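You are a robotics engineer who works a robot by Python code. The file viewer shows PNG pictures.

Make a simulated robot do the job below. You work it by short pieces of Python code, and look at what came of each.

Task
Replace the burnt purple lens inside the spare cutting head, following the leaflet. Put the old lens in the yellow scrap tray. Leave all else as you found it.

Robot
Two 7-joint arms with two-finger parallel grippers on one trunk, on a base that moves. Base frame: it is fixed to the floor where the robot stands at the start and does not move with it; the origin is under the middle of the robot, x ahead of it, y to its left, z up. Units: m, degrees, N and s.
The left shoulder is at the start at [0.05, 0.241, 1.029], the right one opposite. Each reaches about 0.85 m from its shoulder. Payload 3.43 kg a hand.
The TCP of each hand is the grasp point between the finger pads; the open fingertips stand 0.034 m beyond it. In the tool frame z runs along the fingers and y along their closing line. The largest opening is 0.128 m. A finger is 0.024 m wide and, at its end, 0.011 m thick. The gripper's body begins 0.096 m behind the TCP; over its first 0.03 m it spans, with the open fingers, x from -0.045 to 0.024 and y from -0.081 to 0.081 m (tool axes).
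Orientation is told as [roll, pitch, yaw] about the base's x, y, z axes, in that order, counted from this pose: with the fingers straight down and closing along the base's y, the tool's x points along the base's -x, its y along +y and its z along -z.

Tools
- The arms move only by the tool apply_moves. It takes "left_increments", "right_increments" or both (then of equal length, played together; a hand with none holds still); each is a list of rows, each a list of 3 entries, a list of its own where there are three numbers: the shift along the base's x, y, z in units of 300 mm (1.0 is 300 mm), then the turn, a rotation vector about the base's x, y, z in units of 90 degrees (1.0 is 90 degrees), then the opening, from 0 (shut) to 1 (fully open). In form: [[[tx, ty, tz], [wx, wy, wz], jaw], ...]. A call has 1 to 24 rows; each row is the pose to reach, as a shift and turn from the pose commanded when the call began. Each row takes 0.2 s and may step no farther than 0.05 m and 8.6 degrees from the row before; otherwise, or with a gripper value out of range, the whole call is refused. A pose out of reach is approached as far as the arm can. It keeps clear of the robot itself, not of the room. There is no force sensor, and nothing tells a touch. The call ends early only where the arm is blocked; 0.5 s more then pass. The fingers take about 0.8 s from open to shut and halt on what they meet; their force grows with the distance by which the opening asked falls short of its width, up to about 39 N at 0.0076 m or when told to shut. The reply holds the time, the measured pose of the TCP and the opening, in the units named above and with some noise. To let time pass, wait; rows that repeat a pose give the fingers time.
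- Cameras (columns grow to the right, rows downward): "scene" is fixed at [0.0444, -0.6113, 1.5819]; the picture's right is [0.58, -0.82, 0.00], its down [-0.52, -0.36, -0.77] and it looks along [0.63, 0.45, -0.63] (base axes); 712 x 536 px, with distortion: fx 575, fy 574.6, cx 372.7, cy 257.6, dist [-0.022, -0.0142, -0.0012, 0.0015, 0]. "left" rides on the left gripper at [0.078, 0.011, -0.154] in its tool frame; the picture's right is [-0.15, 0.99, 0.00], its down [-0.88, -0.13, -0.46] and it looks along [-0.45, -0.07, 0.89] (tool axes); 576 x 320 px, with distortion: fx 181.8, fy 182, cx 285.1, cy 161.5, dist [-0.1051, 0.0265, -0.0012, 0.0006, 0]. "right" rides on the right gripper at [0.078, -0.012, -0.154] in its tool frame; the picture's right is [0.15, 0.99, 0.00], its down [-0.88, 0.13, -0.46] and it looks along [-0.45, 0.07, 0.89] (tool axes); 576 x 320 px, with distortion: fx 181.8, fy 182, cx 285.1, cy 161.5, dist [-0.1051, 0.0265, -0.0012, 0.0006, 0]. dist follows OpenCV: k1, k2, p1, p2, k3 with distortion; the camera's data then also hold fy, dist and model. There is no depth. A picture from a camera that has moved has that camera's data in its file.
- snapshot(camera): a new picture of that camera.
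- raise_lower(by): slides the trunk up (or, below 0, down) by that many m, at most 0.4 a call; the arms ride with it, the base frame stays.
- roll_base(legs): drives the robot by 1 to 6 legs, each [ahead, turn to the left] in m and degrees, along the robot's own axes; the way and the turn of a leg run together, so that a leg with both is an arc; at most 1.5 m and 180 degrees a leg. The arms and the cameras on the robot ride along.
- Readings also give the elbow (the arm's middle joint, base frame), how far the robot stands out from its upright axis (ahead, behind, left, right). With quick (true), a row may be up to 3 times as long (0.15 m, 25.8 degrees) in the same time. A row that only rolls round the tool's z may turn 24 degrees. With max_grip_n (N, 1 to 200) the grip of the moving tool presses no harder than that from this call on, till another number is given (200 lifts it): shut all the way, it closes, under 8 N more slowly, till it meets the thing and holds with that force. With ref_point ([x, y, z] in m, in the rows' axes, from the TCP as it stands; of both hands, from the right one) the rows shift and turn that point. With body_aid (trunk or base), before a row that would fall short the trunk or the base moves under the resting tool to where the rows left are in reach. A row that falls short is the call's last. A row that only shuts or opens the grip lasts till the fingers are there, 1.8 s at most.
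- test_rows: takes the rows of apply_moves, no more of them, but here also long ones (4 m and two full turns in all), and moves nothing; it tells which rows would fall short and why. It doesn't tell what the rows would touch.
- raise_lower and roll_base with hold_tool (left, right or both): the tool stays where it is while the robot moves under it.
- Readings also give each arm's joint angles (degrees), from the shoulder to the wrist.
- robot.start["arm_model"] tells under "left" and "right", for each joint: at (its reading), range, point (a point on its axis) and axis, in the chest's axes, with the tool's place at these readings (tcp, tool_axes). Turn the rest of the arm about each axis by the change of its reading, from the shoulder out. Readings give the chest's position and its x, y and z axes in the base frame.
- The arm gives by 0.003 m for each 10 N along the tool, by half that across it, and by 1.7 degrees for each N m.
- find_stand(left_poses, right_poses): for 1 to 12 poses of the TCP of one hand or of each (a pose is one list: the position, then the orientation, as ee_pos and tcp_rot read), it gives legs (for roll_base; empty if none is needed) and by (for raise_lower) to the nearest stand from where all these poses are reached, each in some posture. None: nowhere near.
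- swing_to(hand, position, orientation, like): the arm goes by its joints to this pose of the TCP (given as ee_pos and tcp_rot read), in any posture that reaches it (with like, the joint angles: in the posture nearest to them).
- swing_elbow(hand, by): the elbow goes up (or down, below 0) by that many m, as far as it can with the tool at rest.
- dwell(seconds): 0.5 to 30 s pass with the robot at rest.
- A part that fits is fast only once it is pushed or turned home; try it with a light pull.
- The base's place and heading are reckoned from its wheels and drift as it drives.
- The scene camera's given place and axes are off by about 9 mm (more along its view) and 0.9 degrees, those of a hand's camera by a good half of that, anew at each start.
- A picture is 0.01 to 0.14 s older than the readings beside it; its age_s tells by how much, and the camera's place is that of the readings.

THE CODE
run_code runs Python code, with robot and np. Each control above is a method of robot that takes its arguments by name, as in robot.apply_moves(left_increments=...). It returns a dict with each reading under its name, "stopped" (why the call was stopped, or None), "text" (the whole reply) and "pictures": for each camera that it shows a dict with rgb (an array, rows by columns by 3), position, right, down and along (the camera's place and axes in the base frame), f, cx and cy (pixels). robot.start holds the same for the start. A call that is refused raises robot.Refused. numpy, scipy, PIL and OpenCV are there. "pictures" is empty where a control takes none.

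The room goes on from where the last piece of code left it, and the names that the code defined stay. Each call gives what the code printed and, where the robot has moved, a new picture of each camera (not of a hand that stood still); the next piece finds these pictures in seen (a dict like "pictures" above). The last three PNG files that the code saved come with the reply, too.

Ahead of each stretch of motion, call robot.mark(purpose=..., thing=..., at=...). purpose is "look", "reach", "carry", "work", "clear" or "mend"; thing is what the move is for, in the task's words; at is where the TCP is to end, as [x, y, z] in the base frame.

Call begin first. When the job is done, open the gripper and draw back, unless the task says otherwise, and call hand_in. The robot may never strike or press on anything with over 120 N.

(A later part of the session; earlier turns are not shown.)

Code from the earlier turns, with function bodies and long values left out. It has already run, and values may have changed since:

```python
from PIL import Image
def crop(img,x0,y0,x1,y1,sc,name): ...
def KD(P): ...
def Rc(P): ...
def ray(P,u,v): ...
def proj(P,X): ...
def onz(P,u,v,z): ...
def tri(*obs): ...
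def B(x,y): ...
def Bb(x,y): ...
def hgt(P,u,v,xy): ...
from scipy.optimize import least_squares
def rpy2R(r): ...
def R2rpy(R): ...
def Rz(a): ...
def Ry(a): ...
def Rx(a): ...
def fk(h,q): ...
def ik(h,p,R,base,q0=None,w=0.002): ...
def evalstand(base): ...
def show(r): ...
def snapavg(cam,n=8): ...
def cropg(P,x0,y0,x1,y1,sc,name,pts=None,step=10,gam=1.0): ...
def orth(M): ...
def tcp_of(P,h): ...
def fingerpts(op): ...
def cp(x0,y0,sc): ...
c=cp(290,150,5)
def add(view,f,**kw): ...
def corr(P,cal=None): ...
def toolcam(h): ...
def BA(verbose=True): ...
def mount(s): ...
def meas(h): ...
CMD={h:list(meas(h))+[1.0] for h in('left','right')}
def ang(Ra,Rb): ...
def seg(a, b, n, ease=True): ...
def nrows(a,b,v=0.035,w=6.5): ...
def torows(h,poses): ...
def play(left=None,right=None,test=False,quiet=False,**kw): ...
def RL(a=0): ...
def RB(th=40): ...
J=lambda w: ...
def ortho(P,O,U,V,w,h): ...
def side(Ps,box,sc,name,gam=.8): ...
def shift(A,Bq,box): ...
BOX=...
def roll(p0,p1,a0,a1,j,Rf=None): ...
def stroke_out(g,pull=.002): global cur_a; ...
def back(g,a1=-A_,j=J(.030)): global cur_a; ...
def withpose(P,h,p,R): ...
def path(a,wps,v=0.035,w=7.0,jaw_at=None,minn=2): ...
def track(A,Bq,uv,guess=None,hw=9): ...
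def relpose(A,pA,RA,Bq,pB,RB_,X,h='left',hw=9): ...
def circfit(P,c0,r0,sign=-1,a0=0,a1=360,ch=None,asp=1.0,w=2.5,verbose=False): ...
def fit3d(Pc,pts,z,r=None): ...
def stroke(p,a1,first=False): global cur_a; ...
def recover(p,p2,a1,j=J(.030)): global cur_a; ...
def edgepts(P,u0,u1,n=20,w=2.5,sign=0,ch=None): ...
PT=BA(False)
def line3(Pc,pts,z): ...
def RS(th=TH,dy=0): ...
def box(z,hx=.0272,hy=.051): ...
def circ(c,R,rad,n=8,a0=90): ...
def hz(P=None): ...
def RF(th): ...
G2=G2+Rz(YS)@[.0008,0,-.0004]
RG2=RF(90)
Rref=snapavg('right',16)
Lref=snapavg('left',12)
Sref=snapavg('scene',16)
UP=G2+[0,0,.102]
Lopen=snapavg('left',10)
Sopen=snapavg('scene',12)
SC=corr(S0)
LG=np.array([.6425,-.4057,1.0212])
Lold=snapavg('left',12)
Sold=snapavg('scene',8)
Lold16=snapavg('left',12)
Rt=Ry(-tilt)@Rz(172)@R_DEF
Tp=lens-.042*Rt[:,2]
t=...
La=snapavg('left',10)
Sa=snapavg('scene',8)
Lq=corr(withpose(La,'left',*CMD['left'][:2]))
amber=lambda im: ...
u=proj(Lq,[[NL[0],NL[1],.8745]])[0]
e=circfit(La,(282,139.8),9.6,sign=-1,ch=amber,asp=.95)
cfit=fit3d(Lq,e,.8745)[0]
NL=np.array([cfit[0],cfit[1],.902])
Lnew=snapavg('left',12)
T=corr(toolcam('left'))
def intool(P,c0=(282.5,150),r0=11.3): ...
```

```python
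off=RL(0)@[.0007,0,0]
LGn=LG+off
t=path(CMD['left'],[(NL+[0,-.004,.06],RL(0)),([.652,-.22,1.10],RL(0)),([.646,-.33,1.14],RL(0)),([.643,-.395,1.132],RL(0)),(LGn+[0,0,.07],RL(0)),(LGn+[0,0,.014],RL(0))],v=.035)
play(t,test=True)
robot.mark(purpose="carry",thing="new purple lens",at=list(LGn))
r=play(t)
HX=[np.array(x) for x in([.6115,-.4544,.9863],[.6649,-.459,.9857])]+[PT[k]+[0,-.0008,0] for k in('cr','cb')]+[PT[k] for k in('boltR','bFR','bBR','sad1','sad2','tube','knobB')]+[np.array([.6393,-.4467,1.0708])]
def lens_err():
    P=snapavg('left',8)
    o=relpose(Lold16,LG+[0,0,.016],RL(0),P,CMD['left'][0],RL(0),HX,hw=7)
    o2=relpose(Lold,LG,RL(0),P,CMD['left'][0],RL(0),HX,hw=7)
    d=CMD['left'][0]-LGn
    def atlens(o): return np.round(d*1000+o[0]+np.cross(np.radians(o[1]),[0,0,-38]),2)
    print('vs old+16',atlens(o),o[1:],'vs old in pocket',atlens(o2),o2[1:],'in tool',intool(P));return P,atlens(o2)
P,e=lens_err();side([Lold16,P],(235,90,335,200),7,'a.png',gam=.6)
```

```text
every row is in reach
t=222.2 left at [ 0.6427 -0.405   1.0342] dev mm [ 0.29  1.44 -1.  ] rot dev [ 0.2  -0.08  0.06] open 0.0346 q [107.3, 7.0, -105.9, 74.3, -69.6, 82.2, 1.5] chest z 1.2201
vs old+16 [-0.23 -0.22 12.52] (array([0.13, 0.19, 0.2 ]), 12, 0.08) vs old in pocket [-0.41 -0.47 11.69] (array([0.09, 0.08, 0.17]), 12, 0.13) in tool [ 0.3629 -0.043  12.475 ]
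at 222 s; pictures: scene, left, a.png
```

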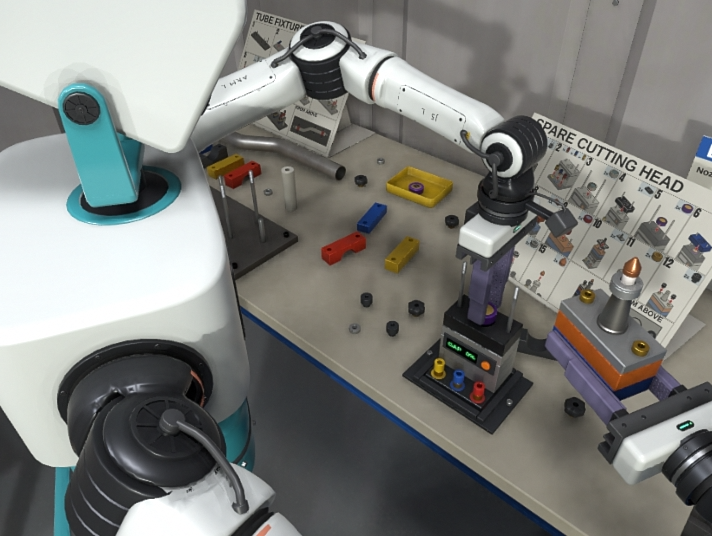

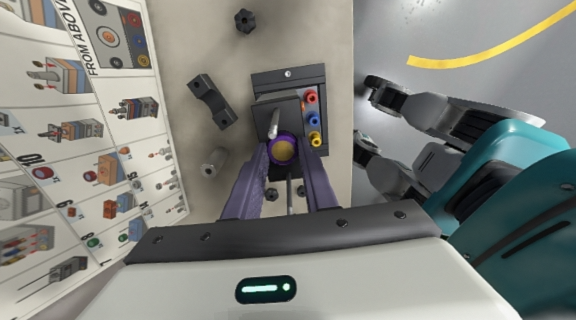

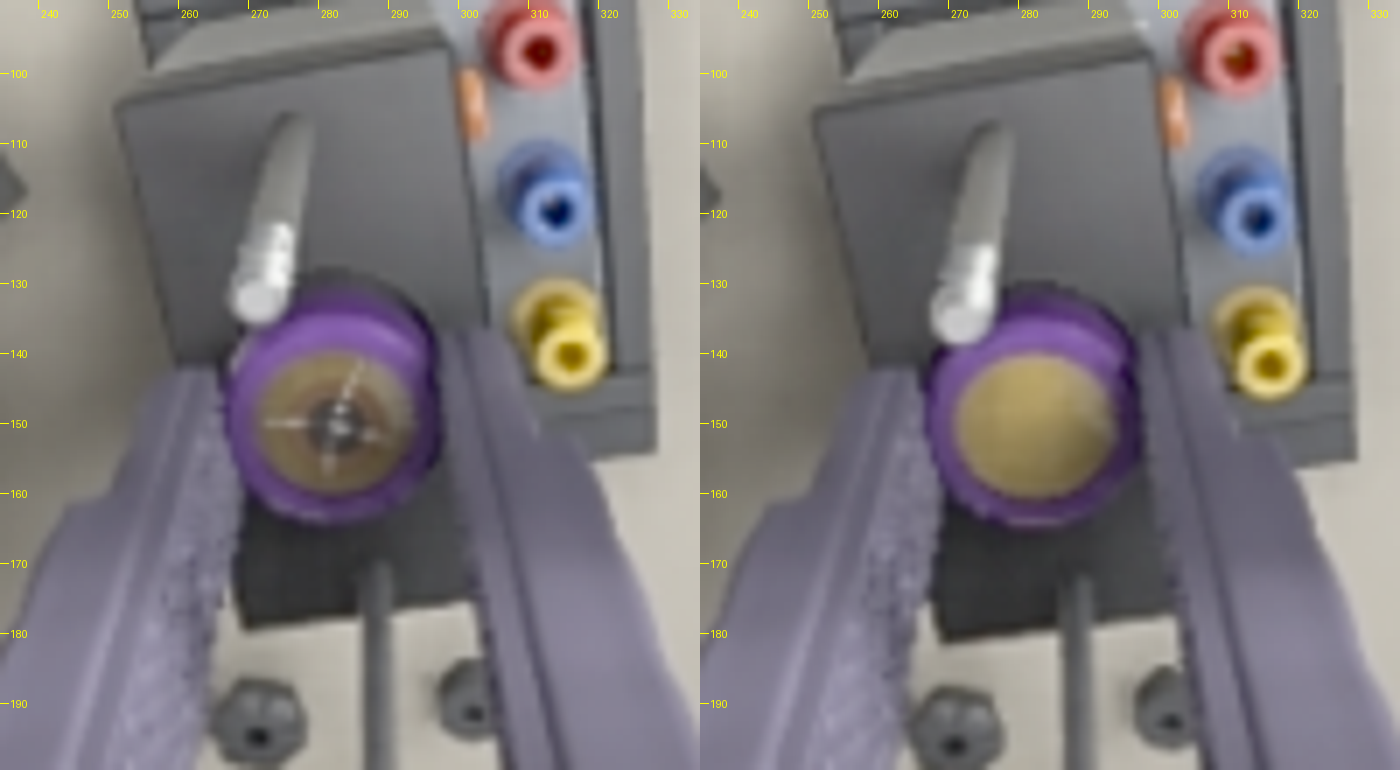

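```python
p=CMD['left'][0]+np.array([.00035,.0004,-.008])
r=play(seg(CMD['left'],(p,RL(0),0.0),3));P,e=lens_err()
if e[2]<5.2:
    p=p-[0,0,e[2]/1000+.001]
    r=play(seg(CMD['left'],(p,RL(0),0.0),2));P,e=lens_err()
Sa=snapavg('scene',8)
side([Lold,P],(235,90,335,200),7,'a.png',gam=.6);side([Sold,Sa],(450,280,520,345),10,'b.png',gam=.6)
```

```text
t=223.3 left at [ 0.6423 -0.4048  1.0265] dev mm [-0.48  1.15 -0.74] rot dev [ 0.17 -0.08  0.07] open 0.0346 q [106.7, 7.0, -106.2, 74.4, -70.1, 81.7, 1.6] chest z 1.2201
vs old+16 [ 0.13 -0.45  6.16] (array([0.1 , 0.21, 0.14]), 11, 0.15) vs old in pocket [-0.12 -0.75  5.64] (array([0.12, 0.09, 0.12]), 12, 0.12) in tool [ 0.3404 -0.0627 12.4878]
at 223 s; pictures: scene, left, a.png, b.png
```

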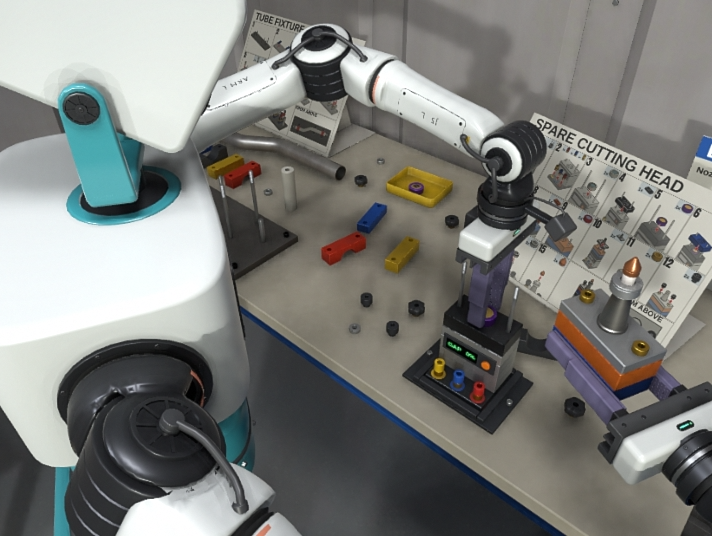

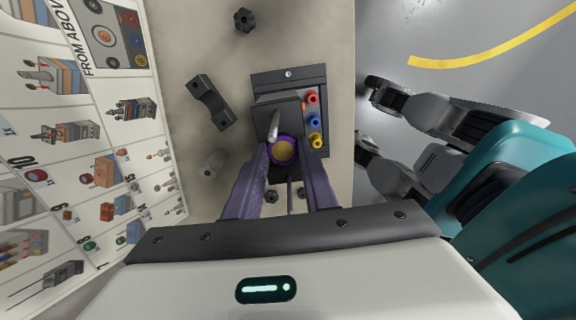

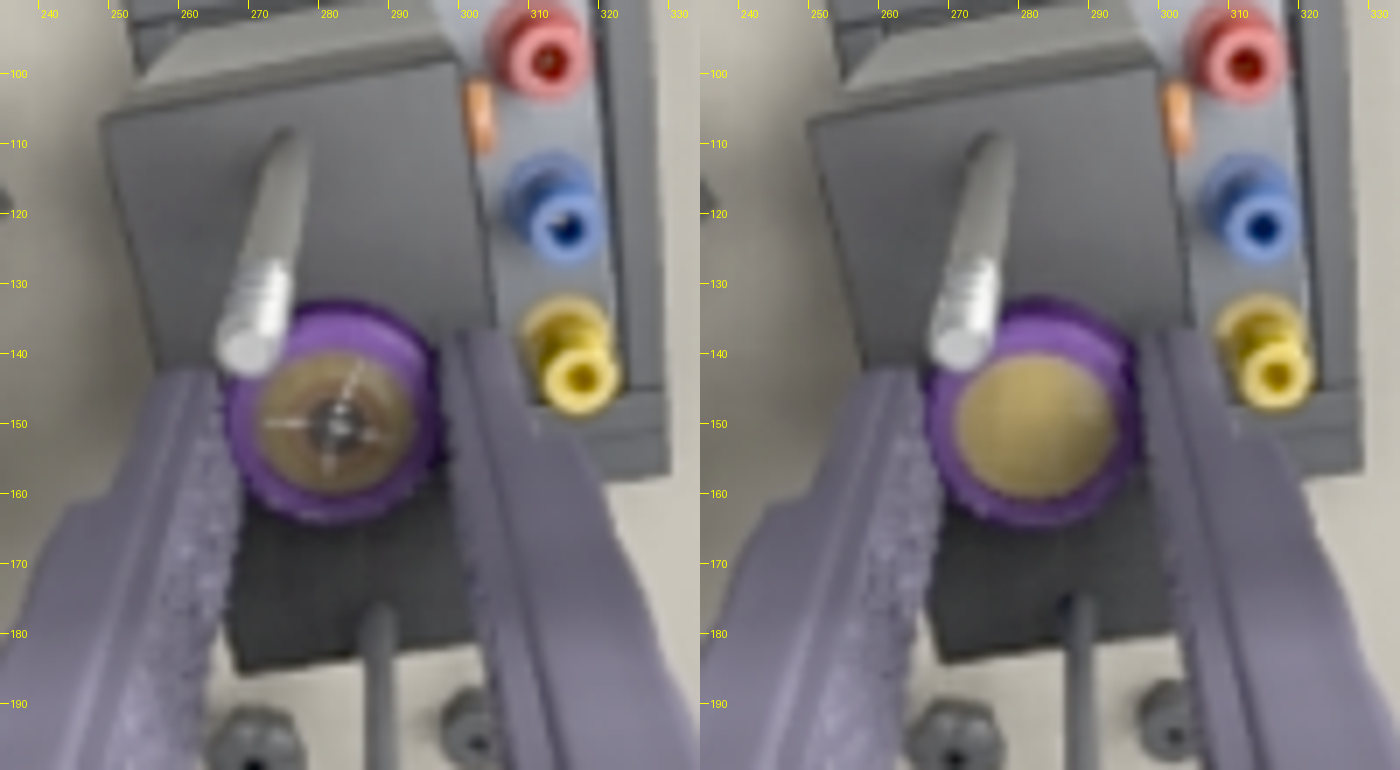

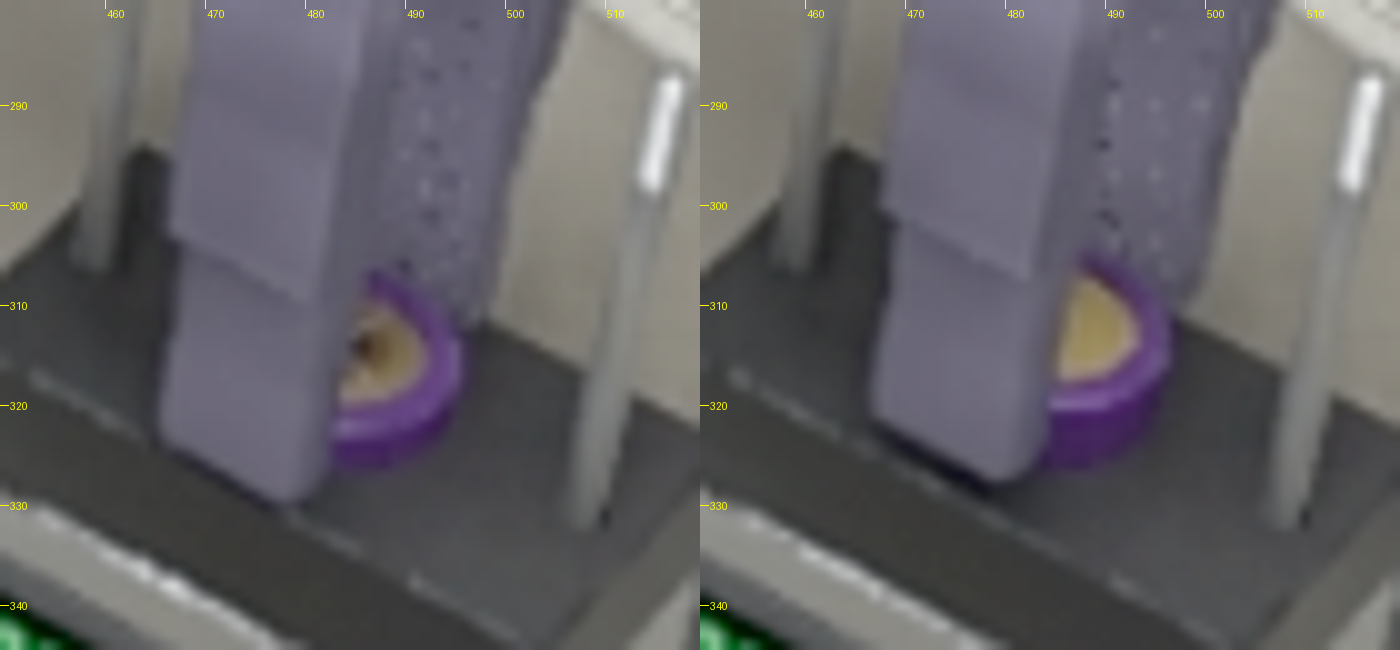

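```python
robot.mark(purpose="work",thing="new purple lens",at=list(LGn))
p=CMD['left'][0]+np.array([0,.0004,-.007])
r=play(seg(CMD['left'],(p,RL(0),0.0),3));P,e=lens_err()
Sa=snapavg('scene',8)
side([Lold,P],(235,90,335,200),7,'a.png',gam=.6);side([Sold,Sa],(450,280,520,345),10,'b.png',gam=.6)
```

```text
t=224.1 left at [ 0.6414 -0.4043  1.0218] dev mm [-1.39  1.29  1.65] rot dev [-0.11  0.01  0.05] open 0.0346 q [106.3, 7.3, -106.5, 75.2, -70.5, 80.9, 2.0] chest z 1.2201
vs old+16 [-0.46  0.56  0.67] (array([-0.04,  0.18,  0.17]), 11, 0.14) vs old in pocket [-0.65  0.29  0.09] (array([-0.05,  0.09,  0.15]), 12, 0.06) in tool [ 0.3498 -0.0762 12.4921]
at 224 s; pictures: scene, left, a.png, b.png
```

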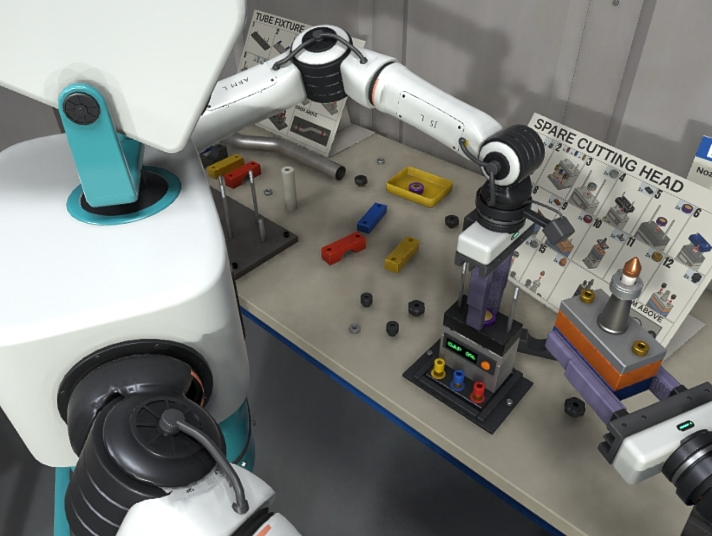

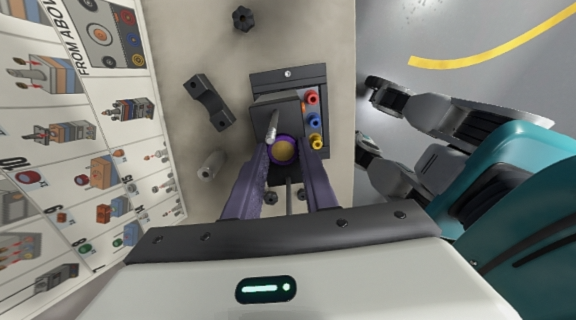

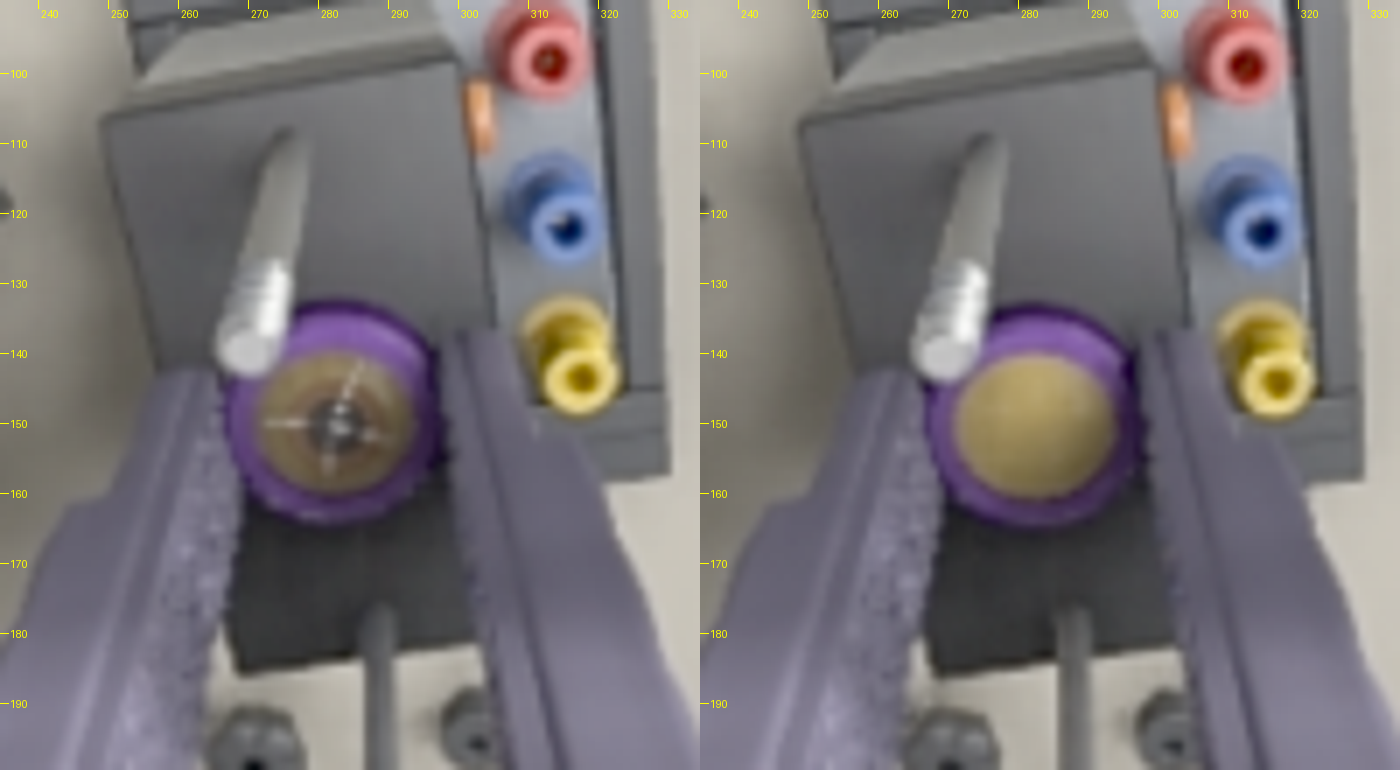

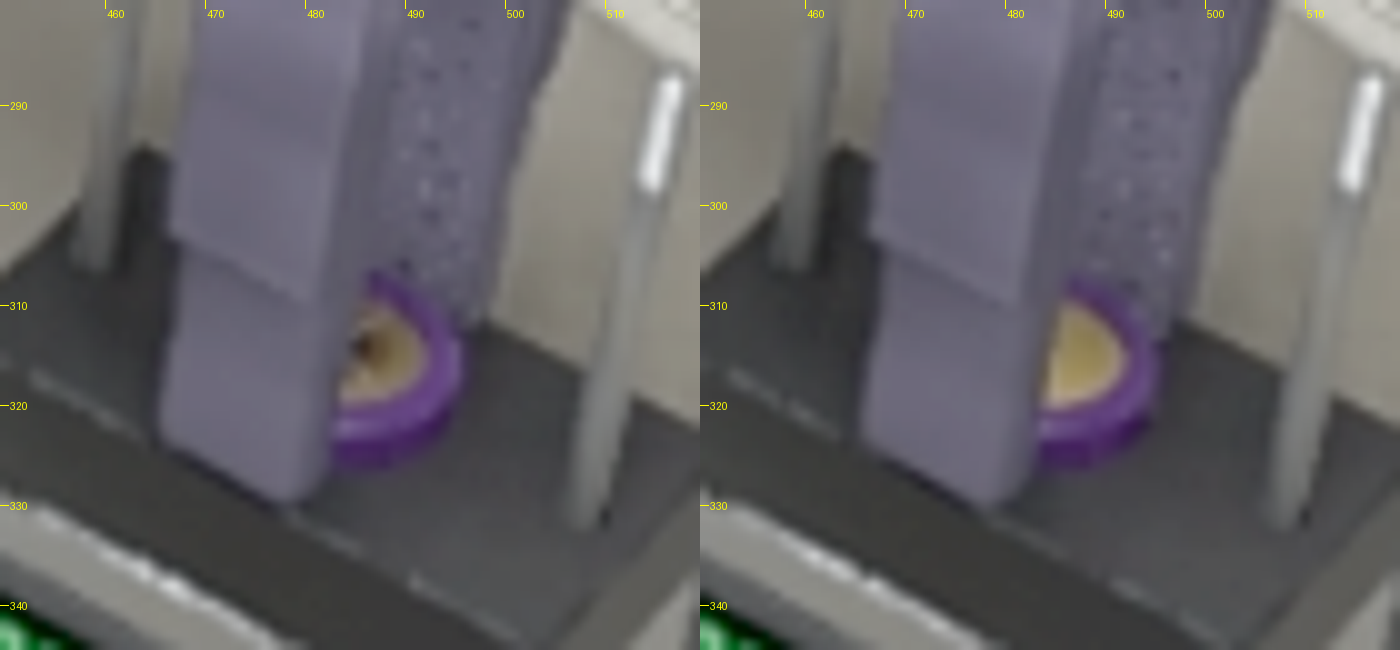

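```python
S_a=snapavg('scene',8);L_a=snapavg('left',6)
cropg(S_a,400,180,600,360,5,'a.png',gam=.8)
cropg(L_a,150,40,430,300,4,'b.png',gam=.8)
Image.fromarray(S_a['rgb']).save('c.png')
print(L_a['op'],L_a['ee'])
```

```text
Traceback (most recent call last):
  File "code82", line 6, in <module>
    print(L_a['op'],L_a['ee'])
          ~~~^^^^^^
KeyError: 'op'
at 224 s; pictures: a.png, b.png, c.png
```

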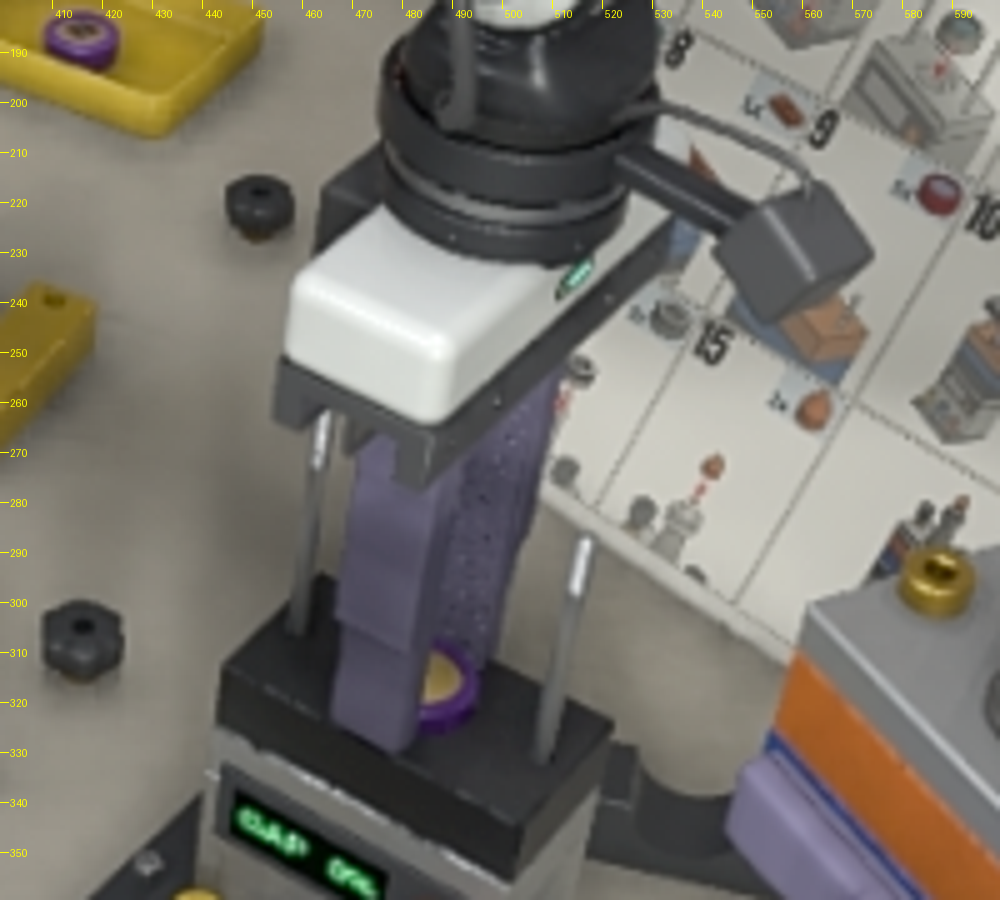

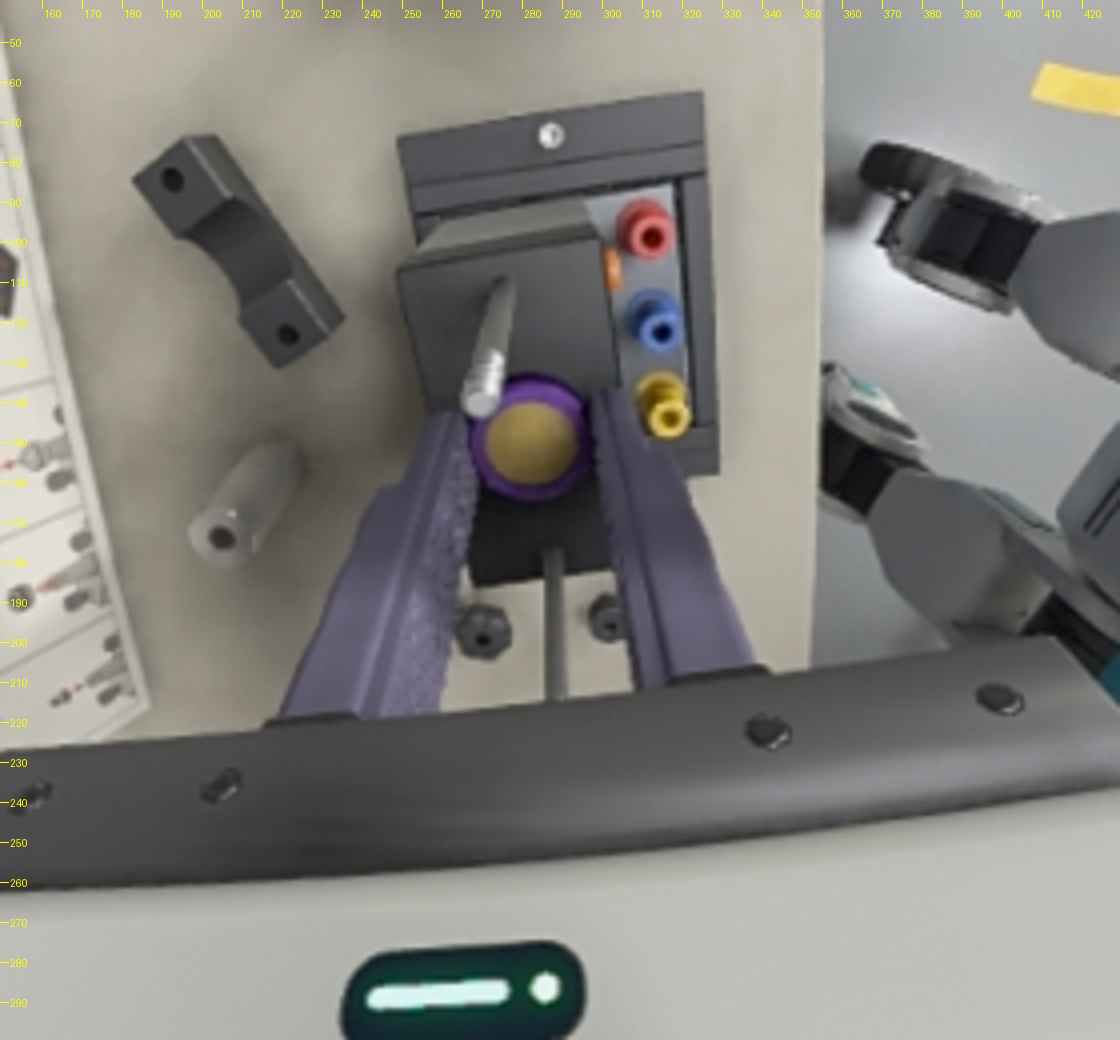

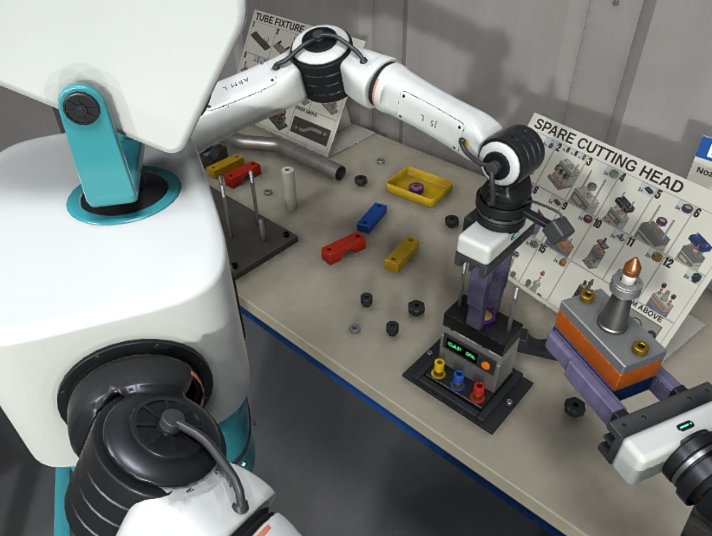

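```python
robot.mark(purpose='clear',thing='new purple lens',at=[0.64,-0.25,1.05])
p0=CMD['left'][0].copy();R0=CMD['left'][1]
p1=p0+[0,0,.0015]
rows=[(p1,R0,0.0),(p1,R0,J(.054))]
r=play(left=rows)
a=(p1,R0,J(.054))
rows=path(a,[(p1+[0,0,.05],R0),((0.6428,-0.404,1.128),R0),((0.642,-0.34,1.14),RL(-16)),((0.64,-0.275,1.11),RL(-34)),((0.64,-0.25,1.05),RL(-42))],v=.03,w=7,jaw_at=(.6,J(.036)))
for x in rows: print(np.round(x[0],4),round(x[2],3))
```

```text
t=224.8 left at [ 0.641  -0.4036  1.0221] dev mm [-1.83  1.95  0.4 ] rot dev [-0.05  0.07  0.04] open 0.0536 q [106.4, 7.4, -106.4, 75.3, -70.5, 81.0, 2.1] chest z 1.2201
[ 0.6428 -0.4056  1.0375] 0.422
[ 0.6428 -0.4056  1.0576] 0.422
[ 0.6428 -0.4055  1.0822] 0.422
[ 0.6428 -0.4049  1.1133] 0.422
[ 0.6428 -0.4021  1.1303] 0.422
[ 0.6425 -0.3756  1.1371] 0.422
[ 0.642  -0.3413  1.14  ] 0.422
[ 0.6412 -0.3138  1.1346] 0.281
[ 0.6403 -0.2888  1.1215] 0.281
[ 0.64   -0.2722  1.1067] 0.281
[ 0.64   -0.2611  1.0882] 0.281
[ 0.64   -0.2538  1.0679] 0.281
[ 0.64 -0.25  1.05] 0.281
at 225 s; pictures: scene, left
```

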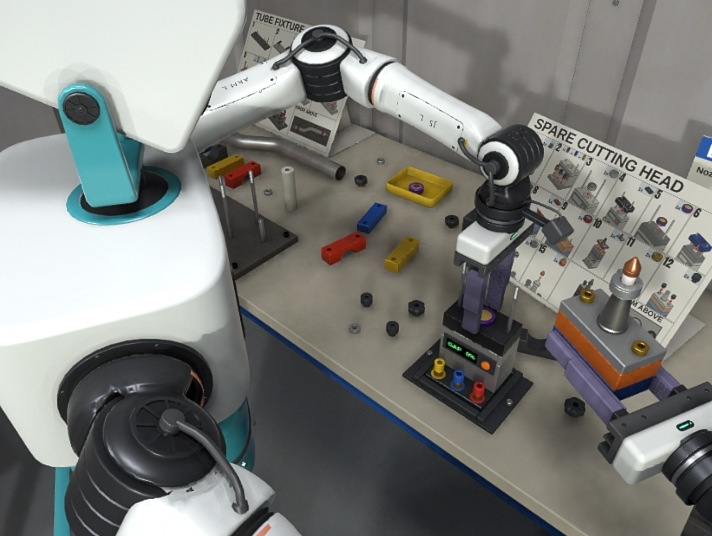

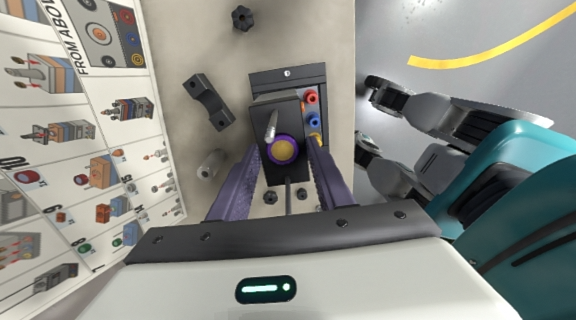

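```python
r=play(left=rows)
Lnew=snapavg('left',8);Snew=snapavg('scene',8)
side([Sopen,Snew],(435,250,535,360),6,'a.png')
side([Lopen,Lnew],(220,0,420,130),4,'b.png')
for k,b in BOX.items():
    print(k,shift(Sopen,Snew,b))
```

```text
t=227.8 left at [ 0.6393 -0.2481  1.0491] dev mm [-0.69  1.88 -0.86] rot dev [-0.14 -0.13 -0.05] open 0.0355 q [110.1, 36.6, -100.8, 110.7, -74.8, 85.7, -32.0] chest z 1.2205
nozzle (array([-0.  ,  0.01]), 0.999)
knobR (array([-0.01, -0.  ]), 1.0)
topFL (array([ 0.07, -0.39]), 0.997)
disp (array([-0.03,  0.03]), 0.99)
btn (array([ 0.  , -0.01]), 1.0)
cy (array([-0.  , -0.03]), 0.999)
cr (array([ 0.01, -0.  ]), 1.0)
nest (array([0.  , 0.01]), 1.0)
starknob (array([ 0.01, -0.03]), 0.998)
at 228 s; pictures: scene, left, a.png, b.png
```

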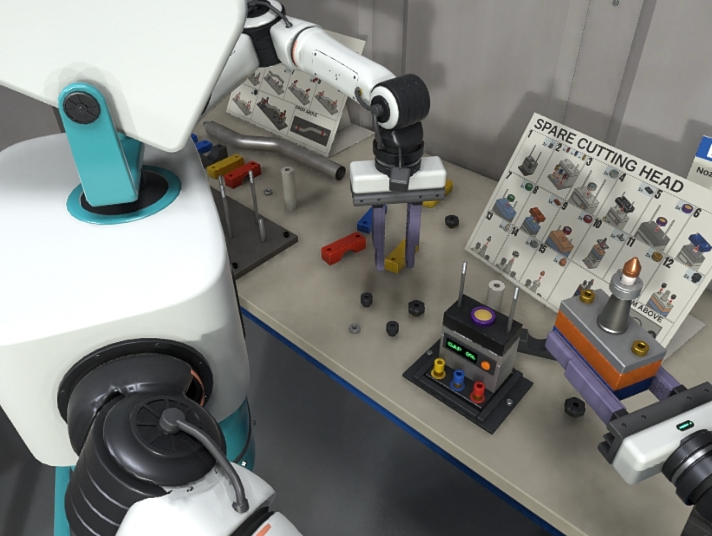

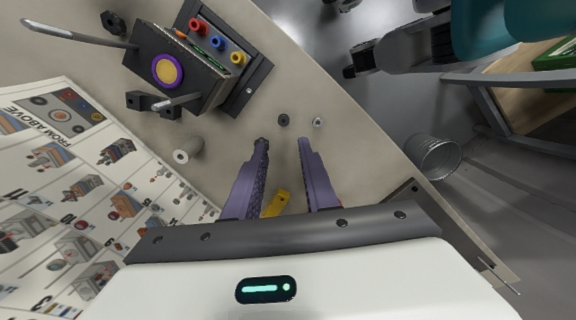

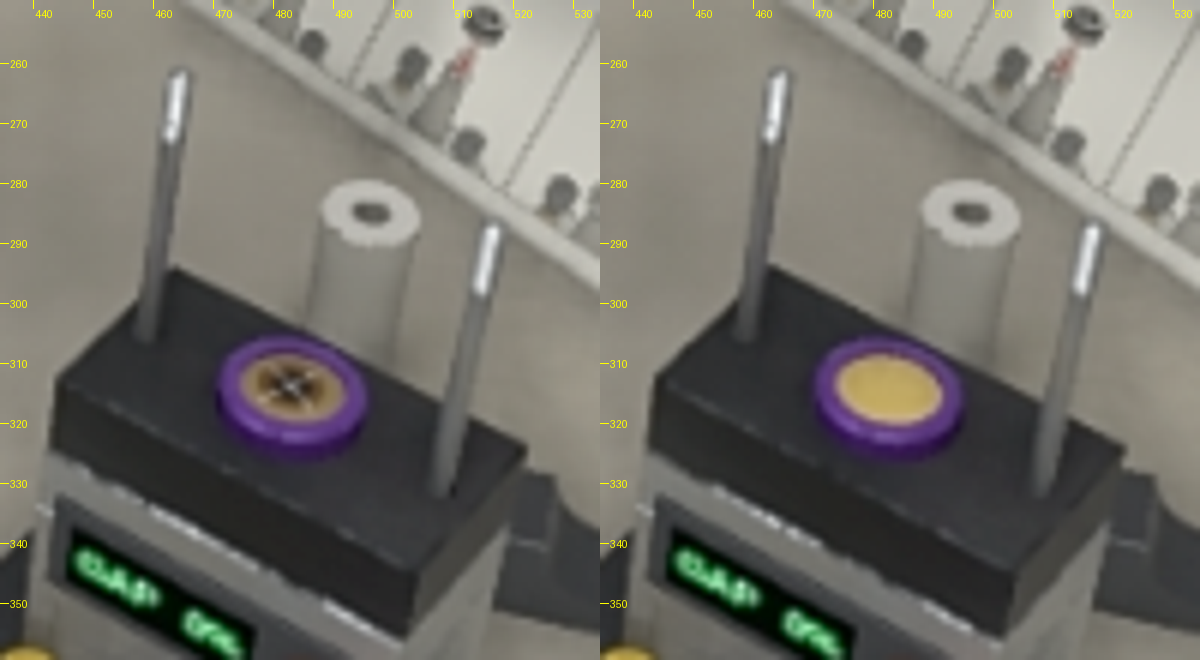

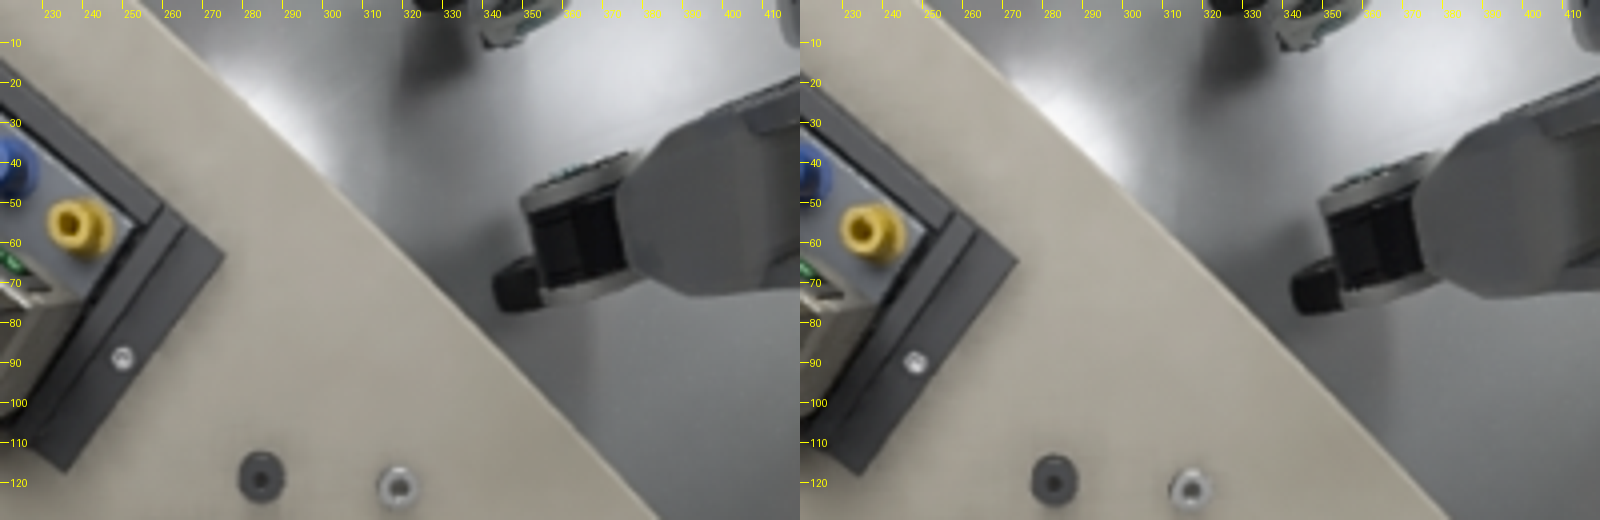

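```python
Rnow=snapavg('right',8)
side([Rref,Rnow],(150,0,430,320),3,'a.png')
side([Lref,Lnew],(0,0,290,220),3,'b.png')
side([Sref,Snew],(430,170,560,370),5,'c.png')
```

```text
at 228 s; pictures: a.png, b.png, c.png
```

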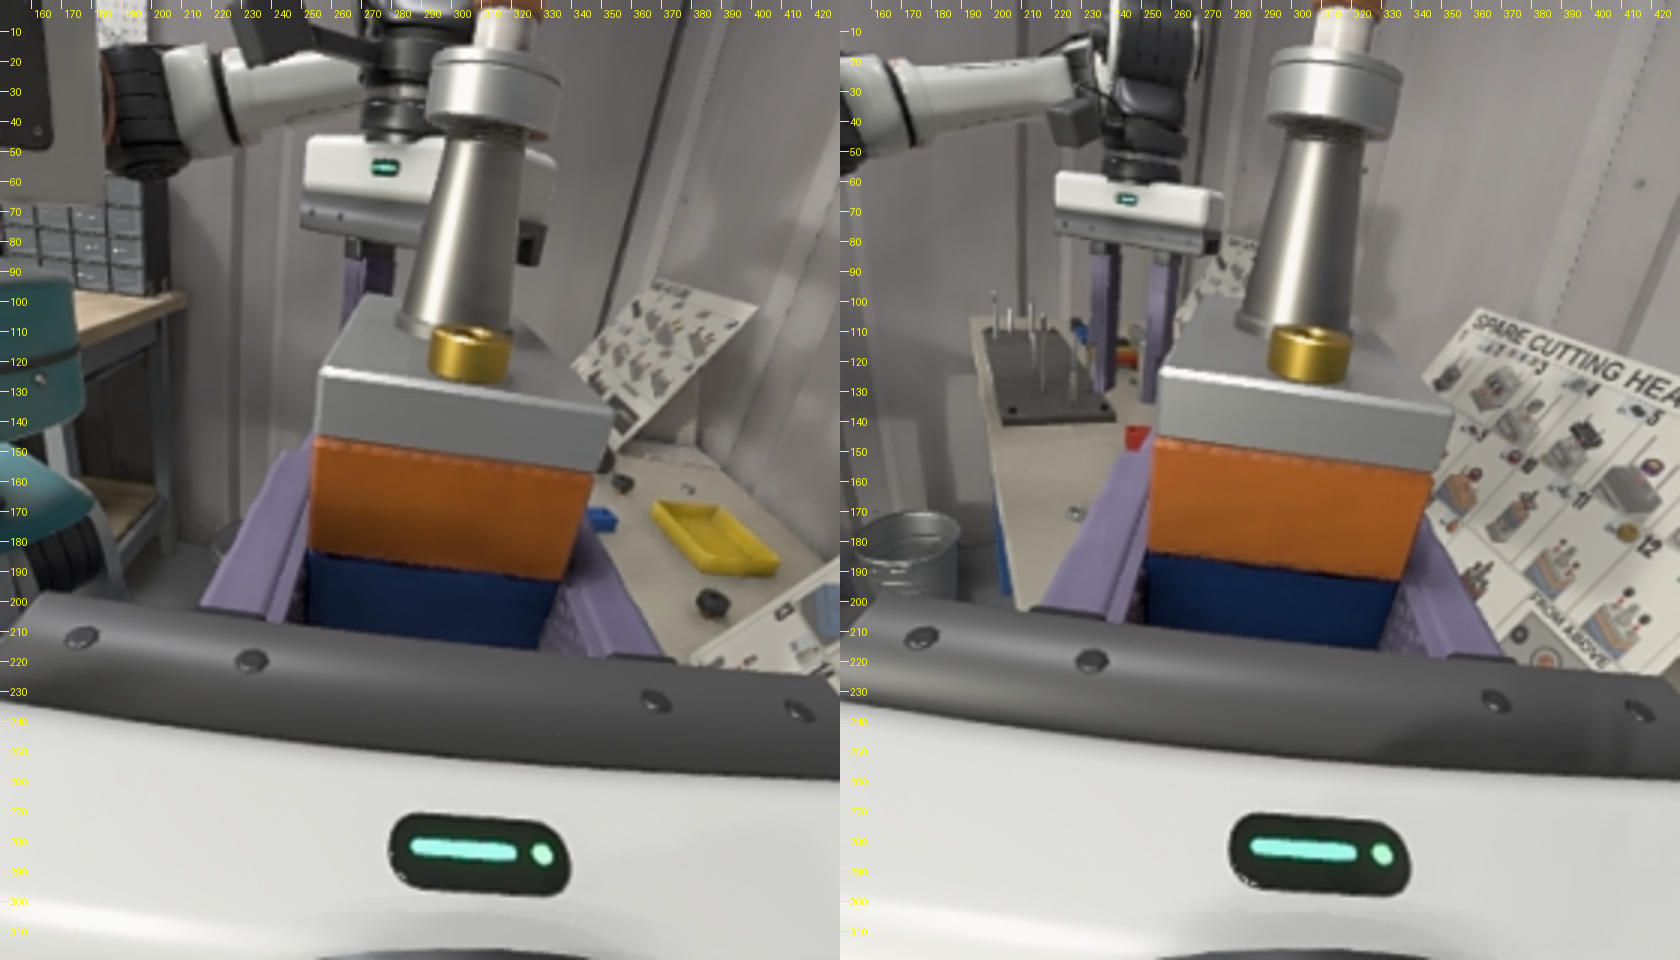

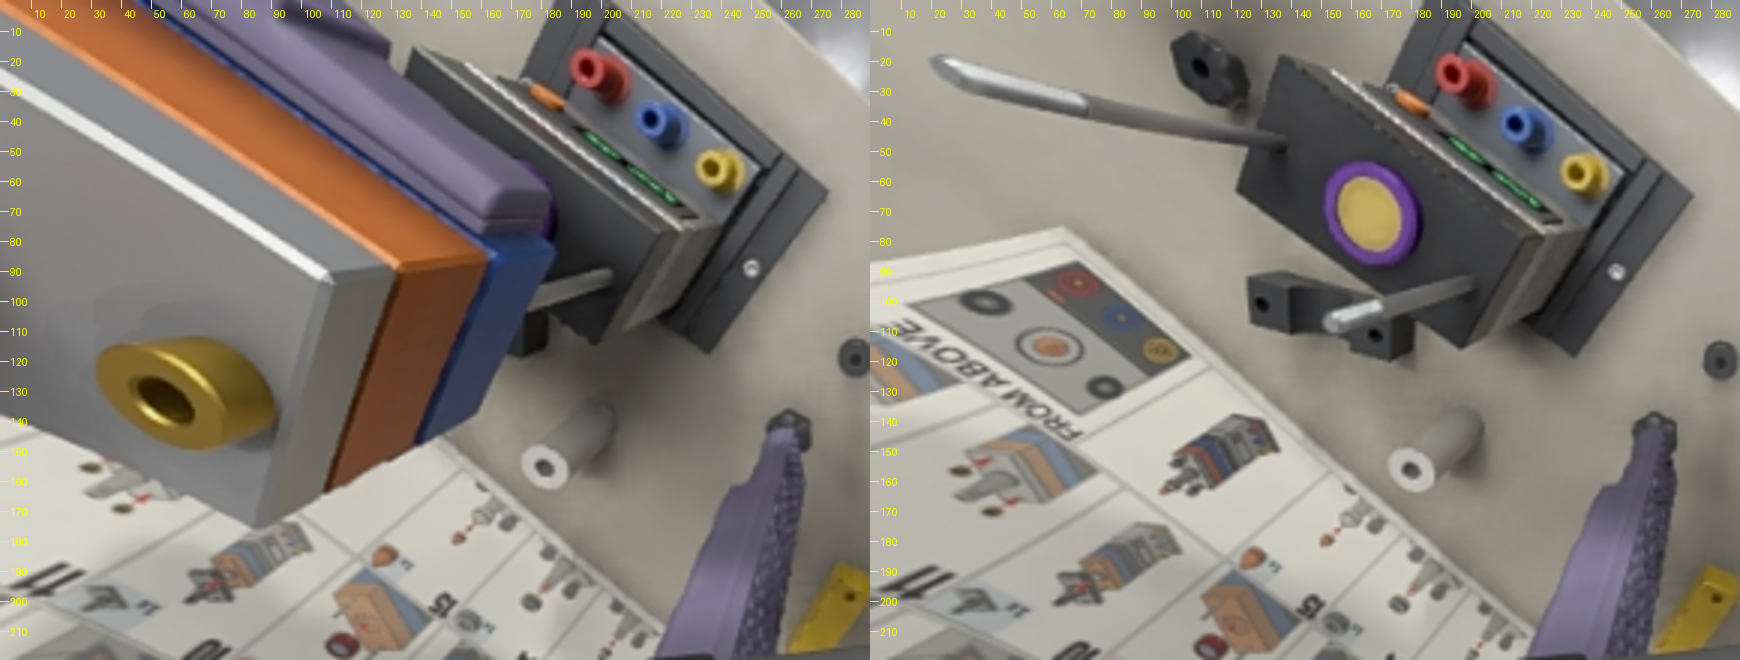

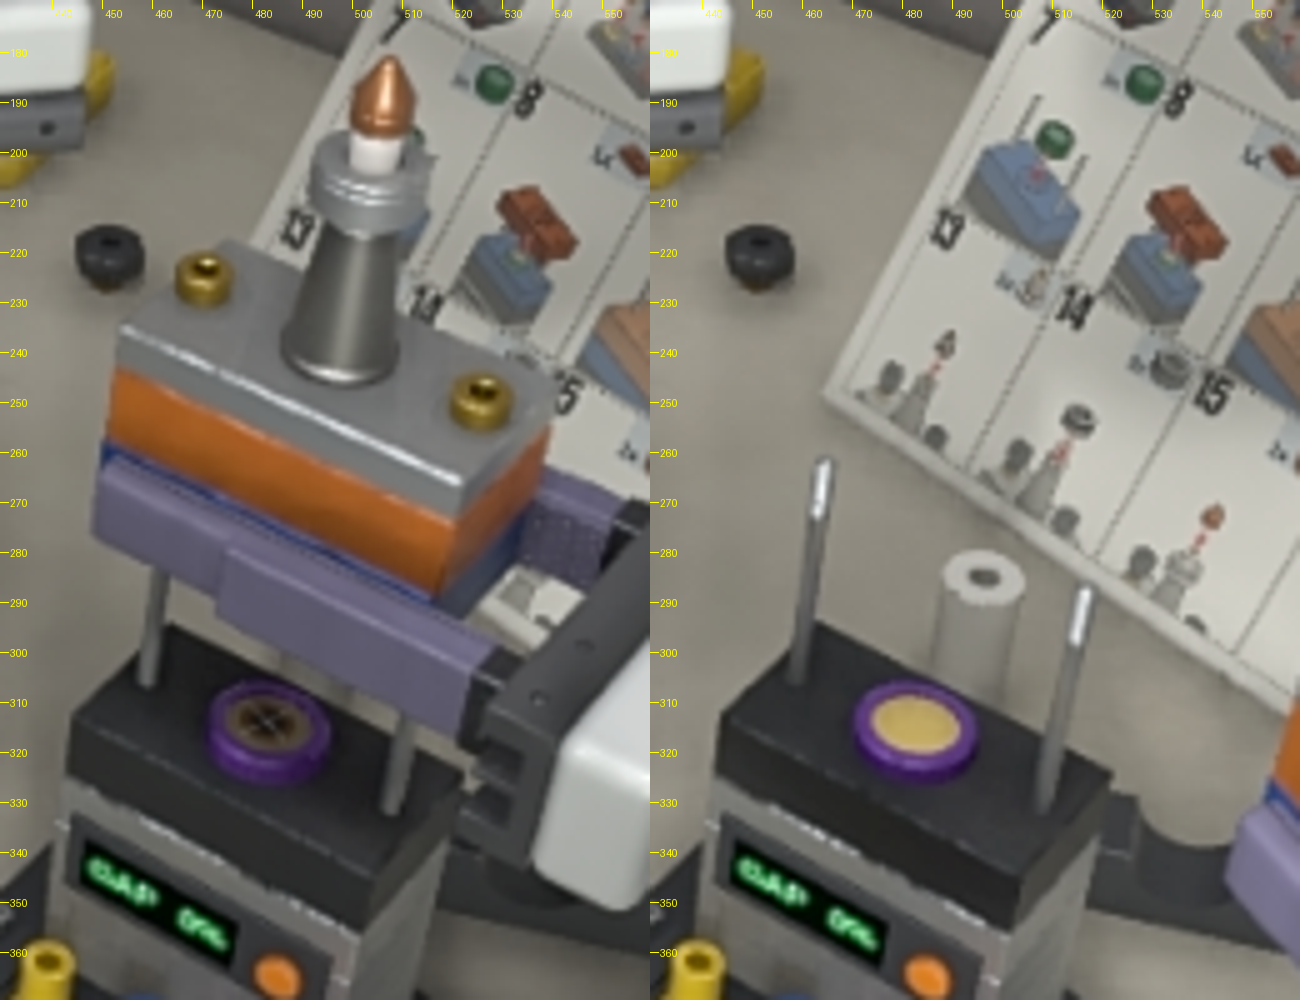

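```python
for nm,b in dict(sp=(288,104,322,132),ring=(288,14,338,50),cornerL=(250,115,275,195),cornerR=(325,128,352,200)).items():
    print(nm,shift(Rref,Rnow,b))
robot.mark(purpose='carry',thing='upper stack of the cutting head',at=[float(x) for x in G2])
H1=G2+[0,0,.091]
rows=path(tuple(CMD['right']),[(UP,RG2)],v=.017,w=3)
rows+=seg(rows[-1],(H1,RG2,0.0),3)
r=play(right=rows)
R1=snapavg('right',8);L1=snapavg('left',8);S1n=snapavg('scene',10)
side([Lref,L1],(0,0,290,220),3,'b.png')
side([Sref,S1n],(430,170,560,370),5,'c.png')
```

```text
sp (array([1.99, 0.4 ]), 0.857)
ring (array([2.92, 0.04]), 0.864)
cornerL (array([0.58, 0.43]), 0.902)
cornerR (array([-3.28, -0.11]), 0.828)
t=231.4 right at [ 0.6434 -0.3928  1.0908] dev mm [-1.25  0.11 -0.33] rot dev [ 0.02 -0.03 -0.09] open 0.0559 q [68.5, 17.8, -69.0, 48.9, -24.5, 90.5, -93.5] chest z 1.2206
at 231 s; pictures: scene, right, b.png, c.png
```

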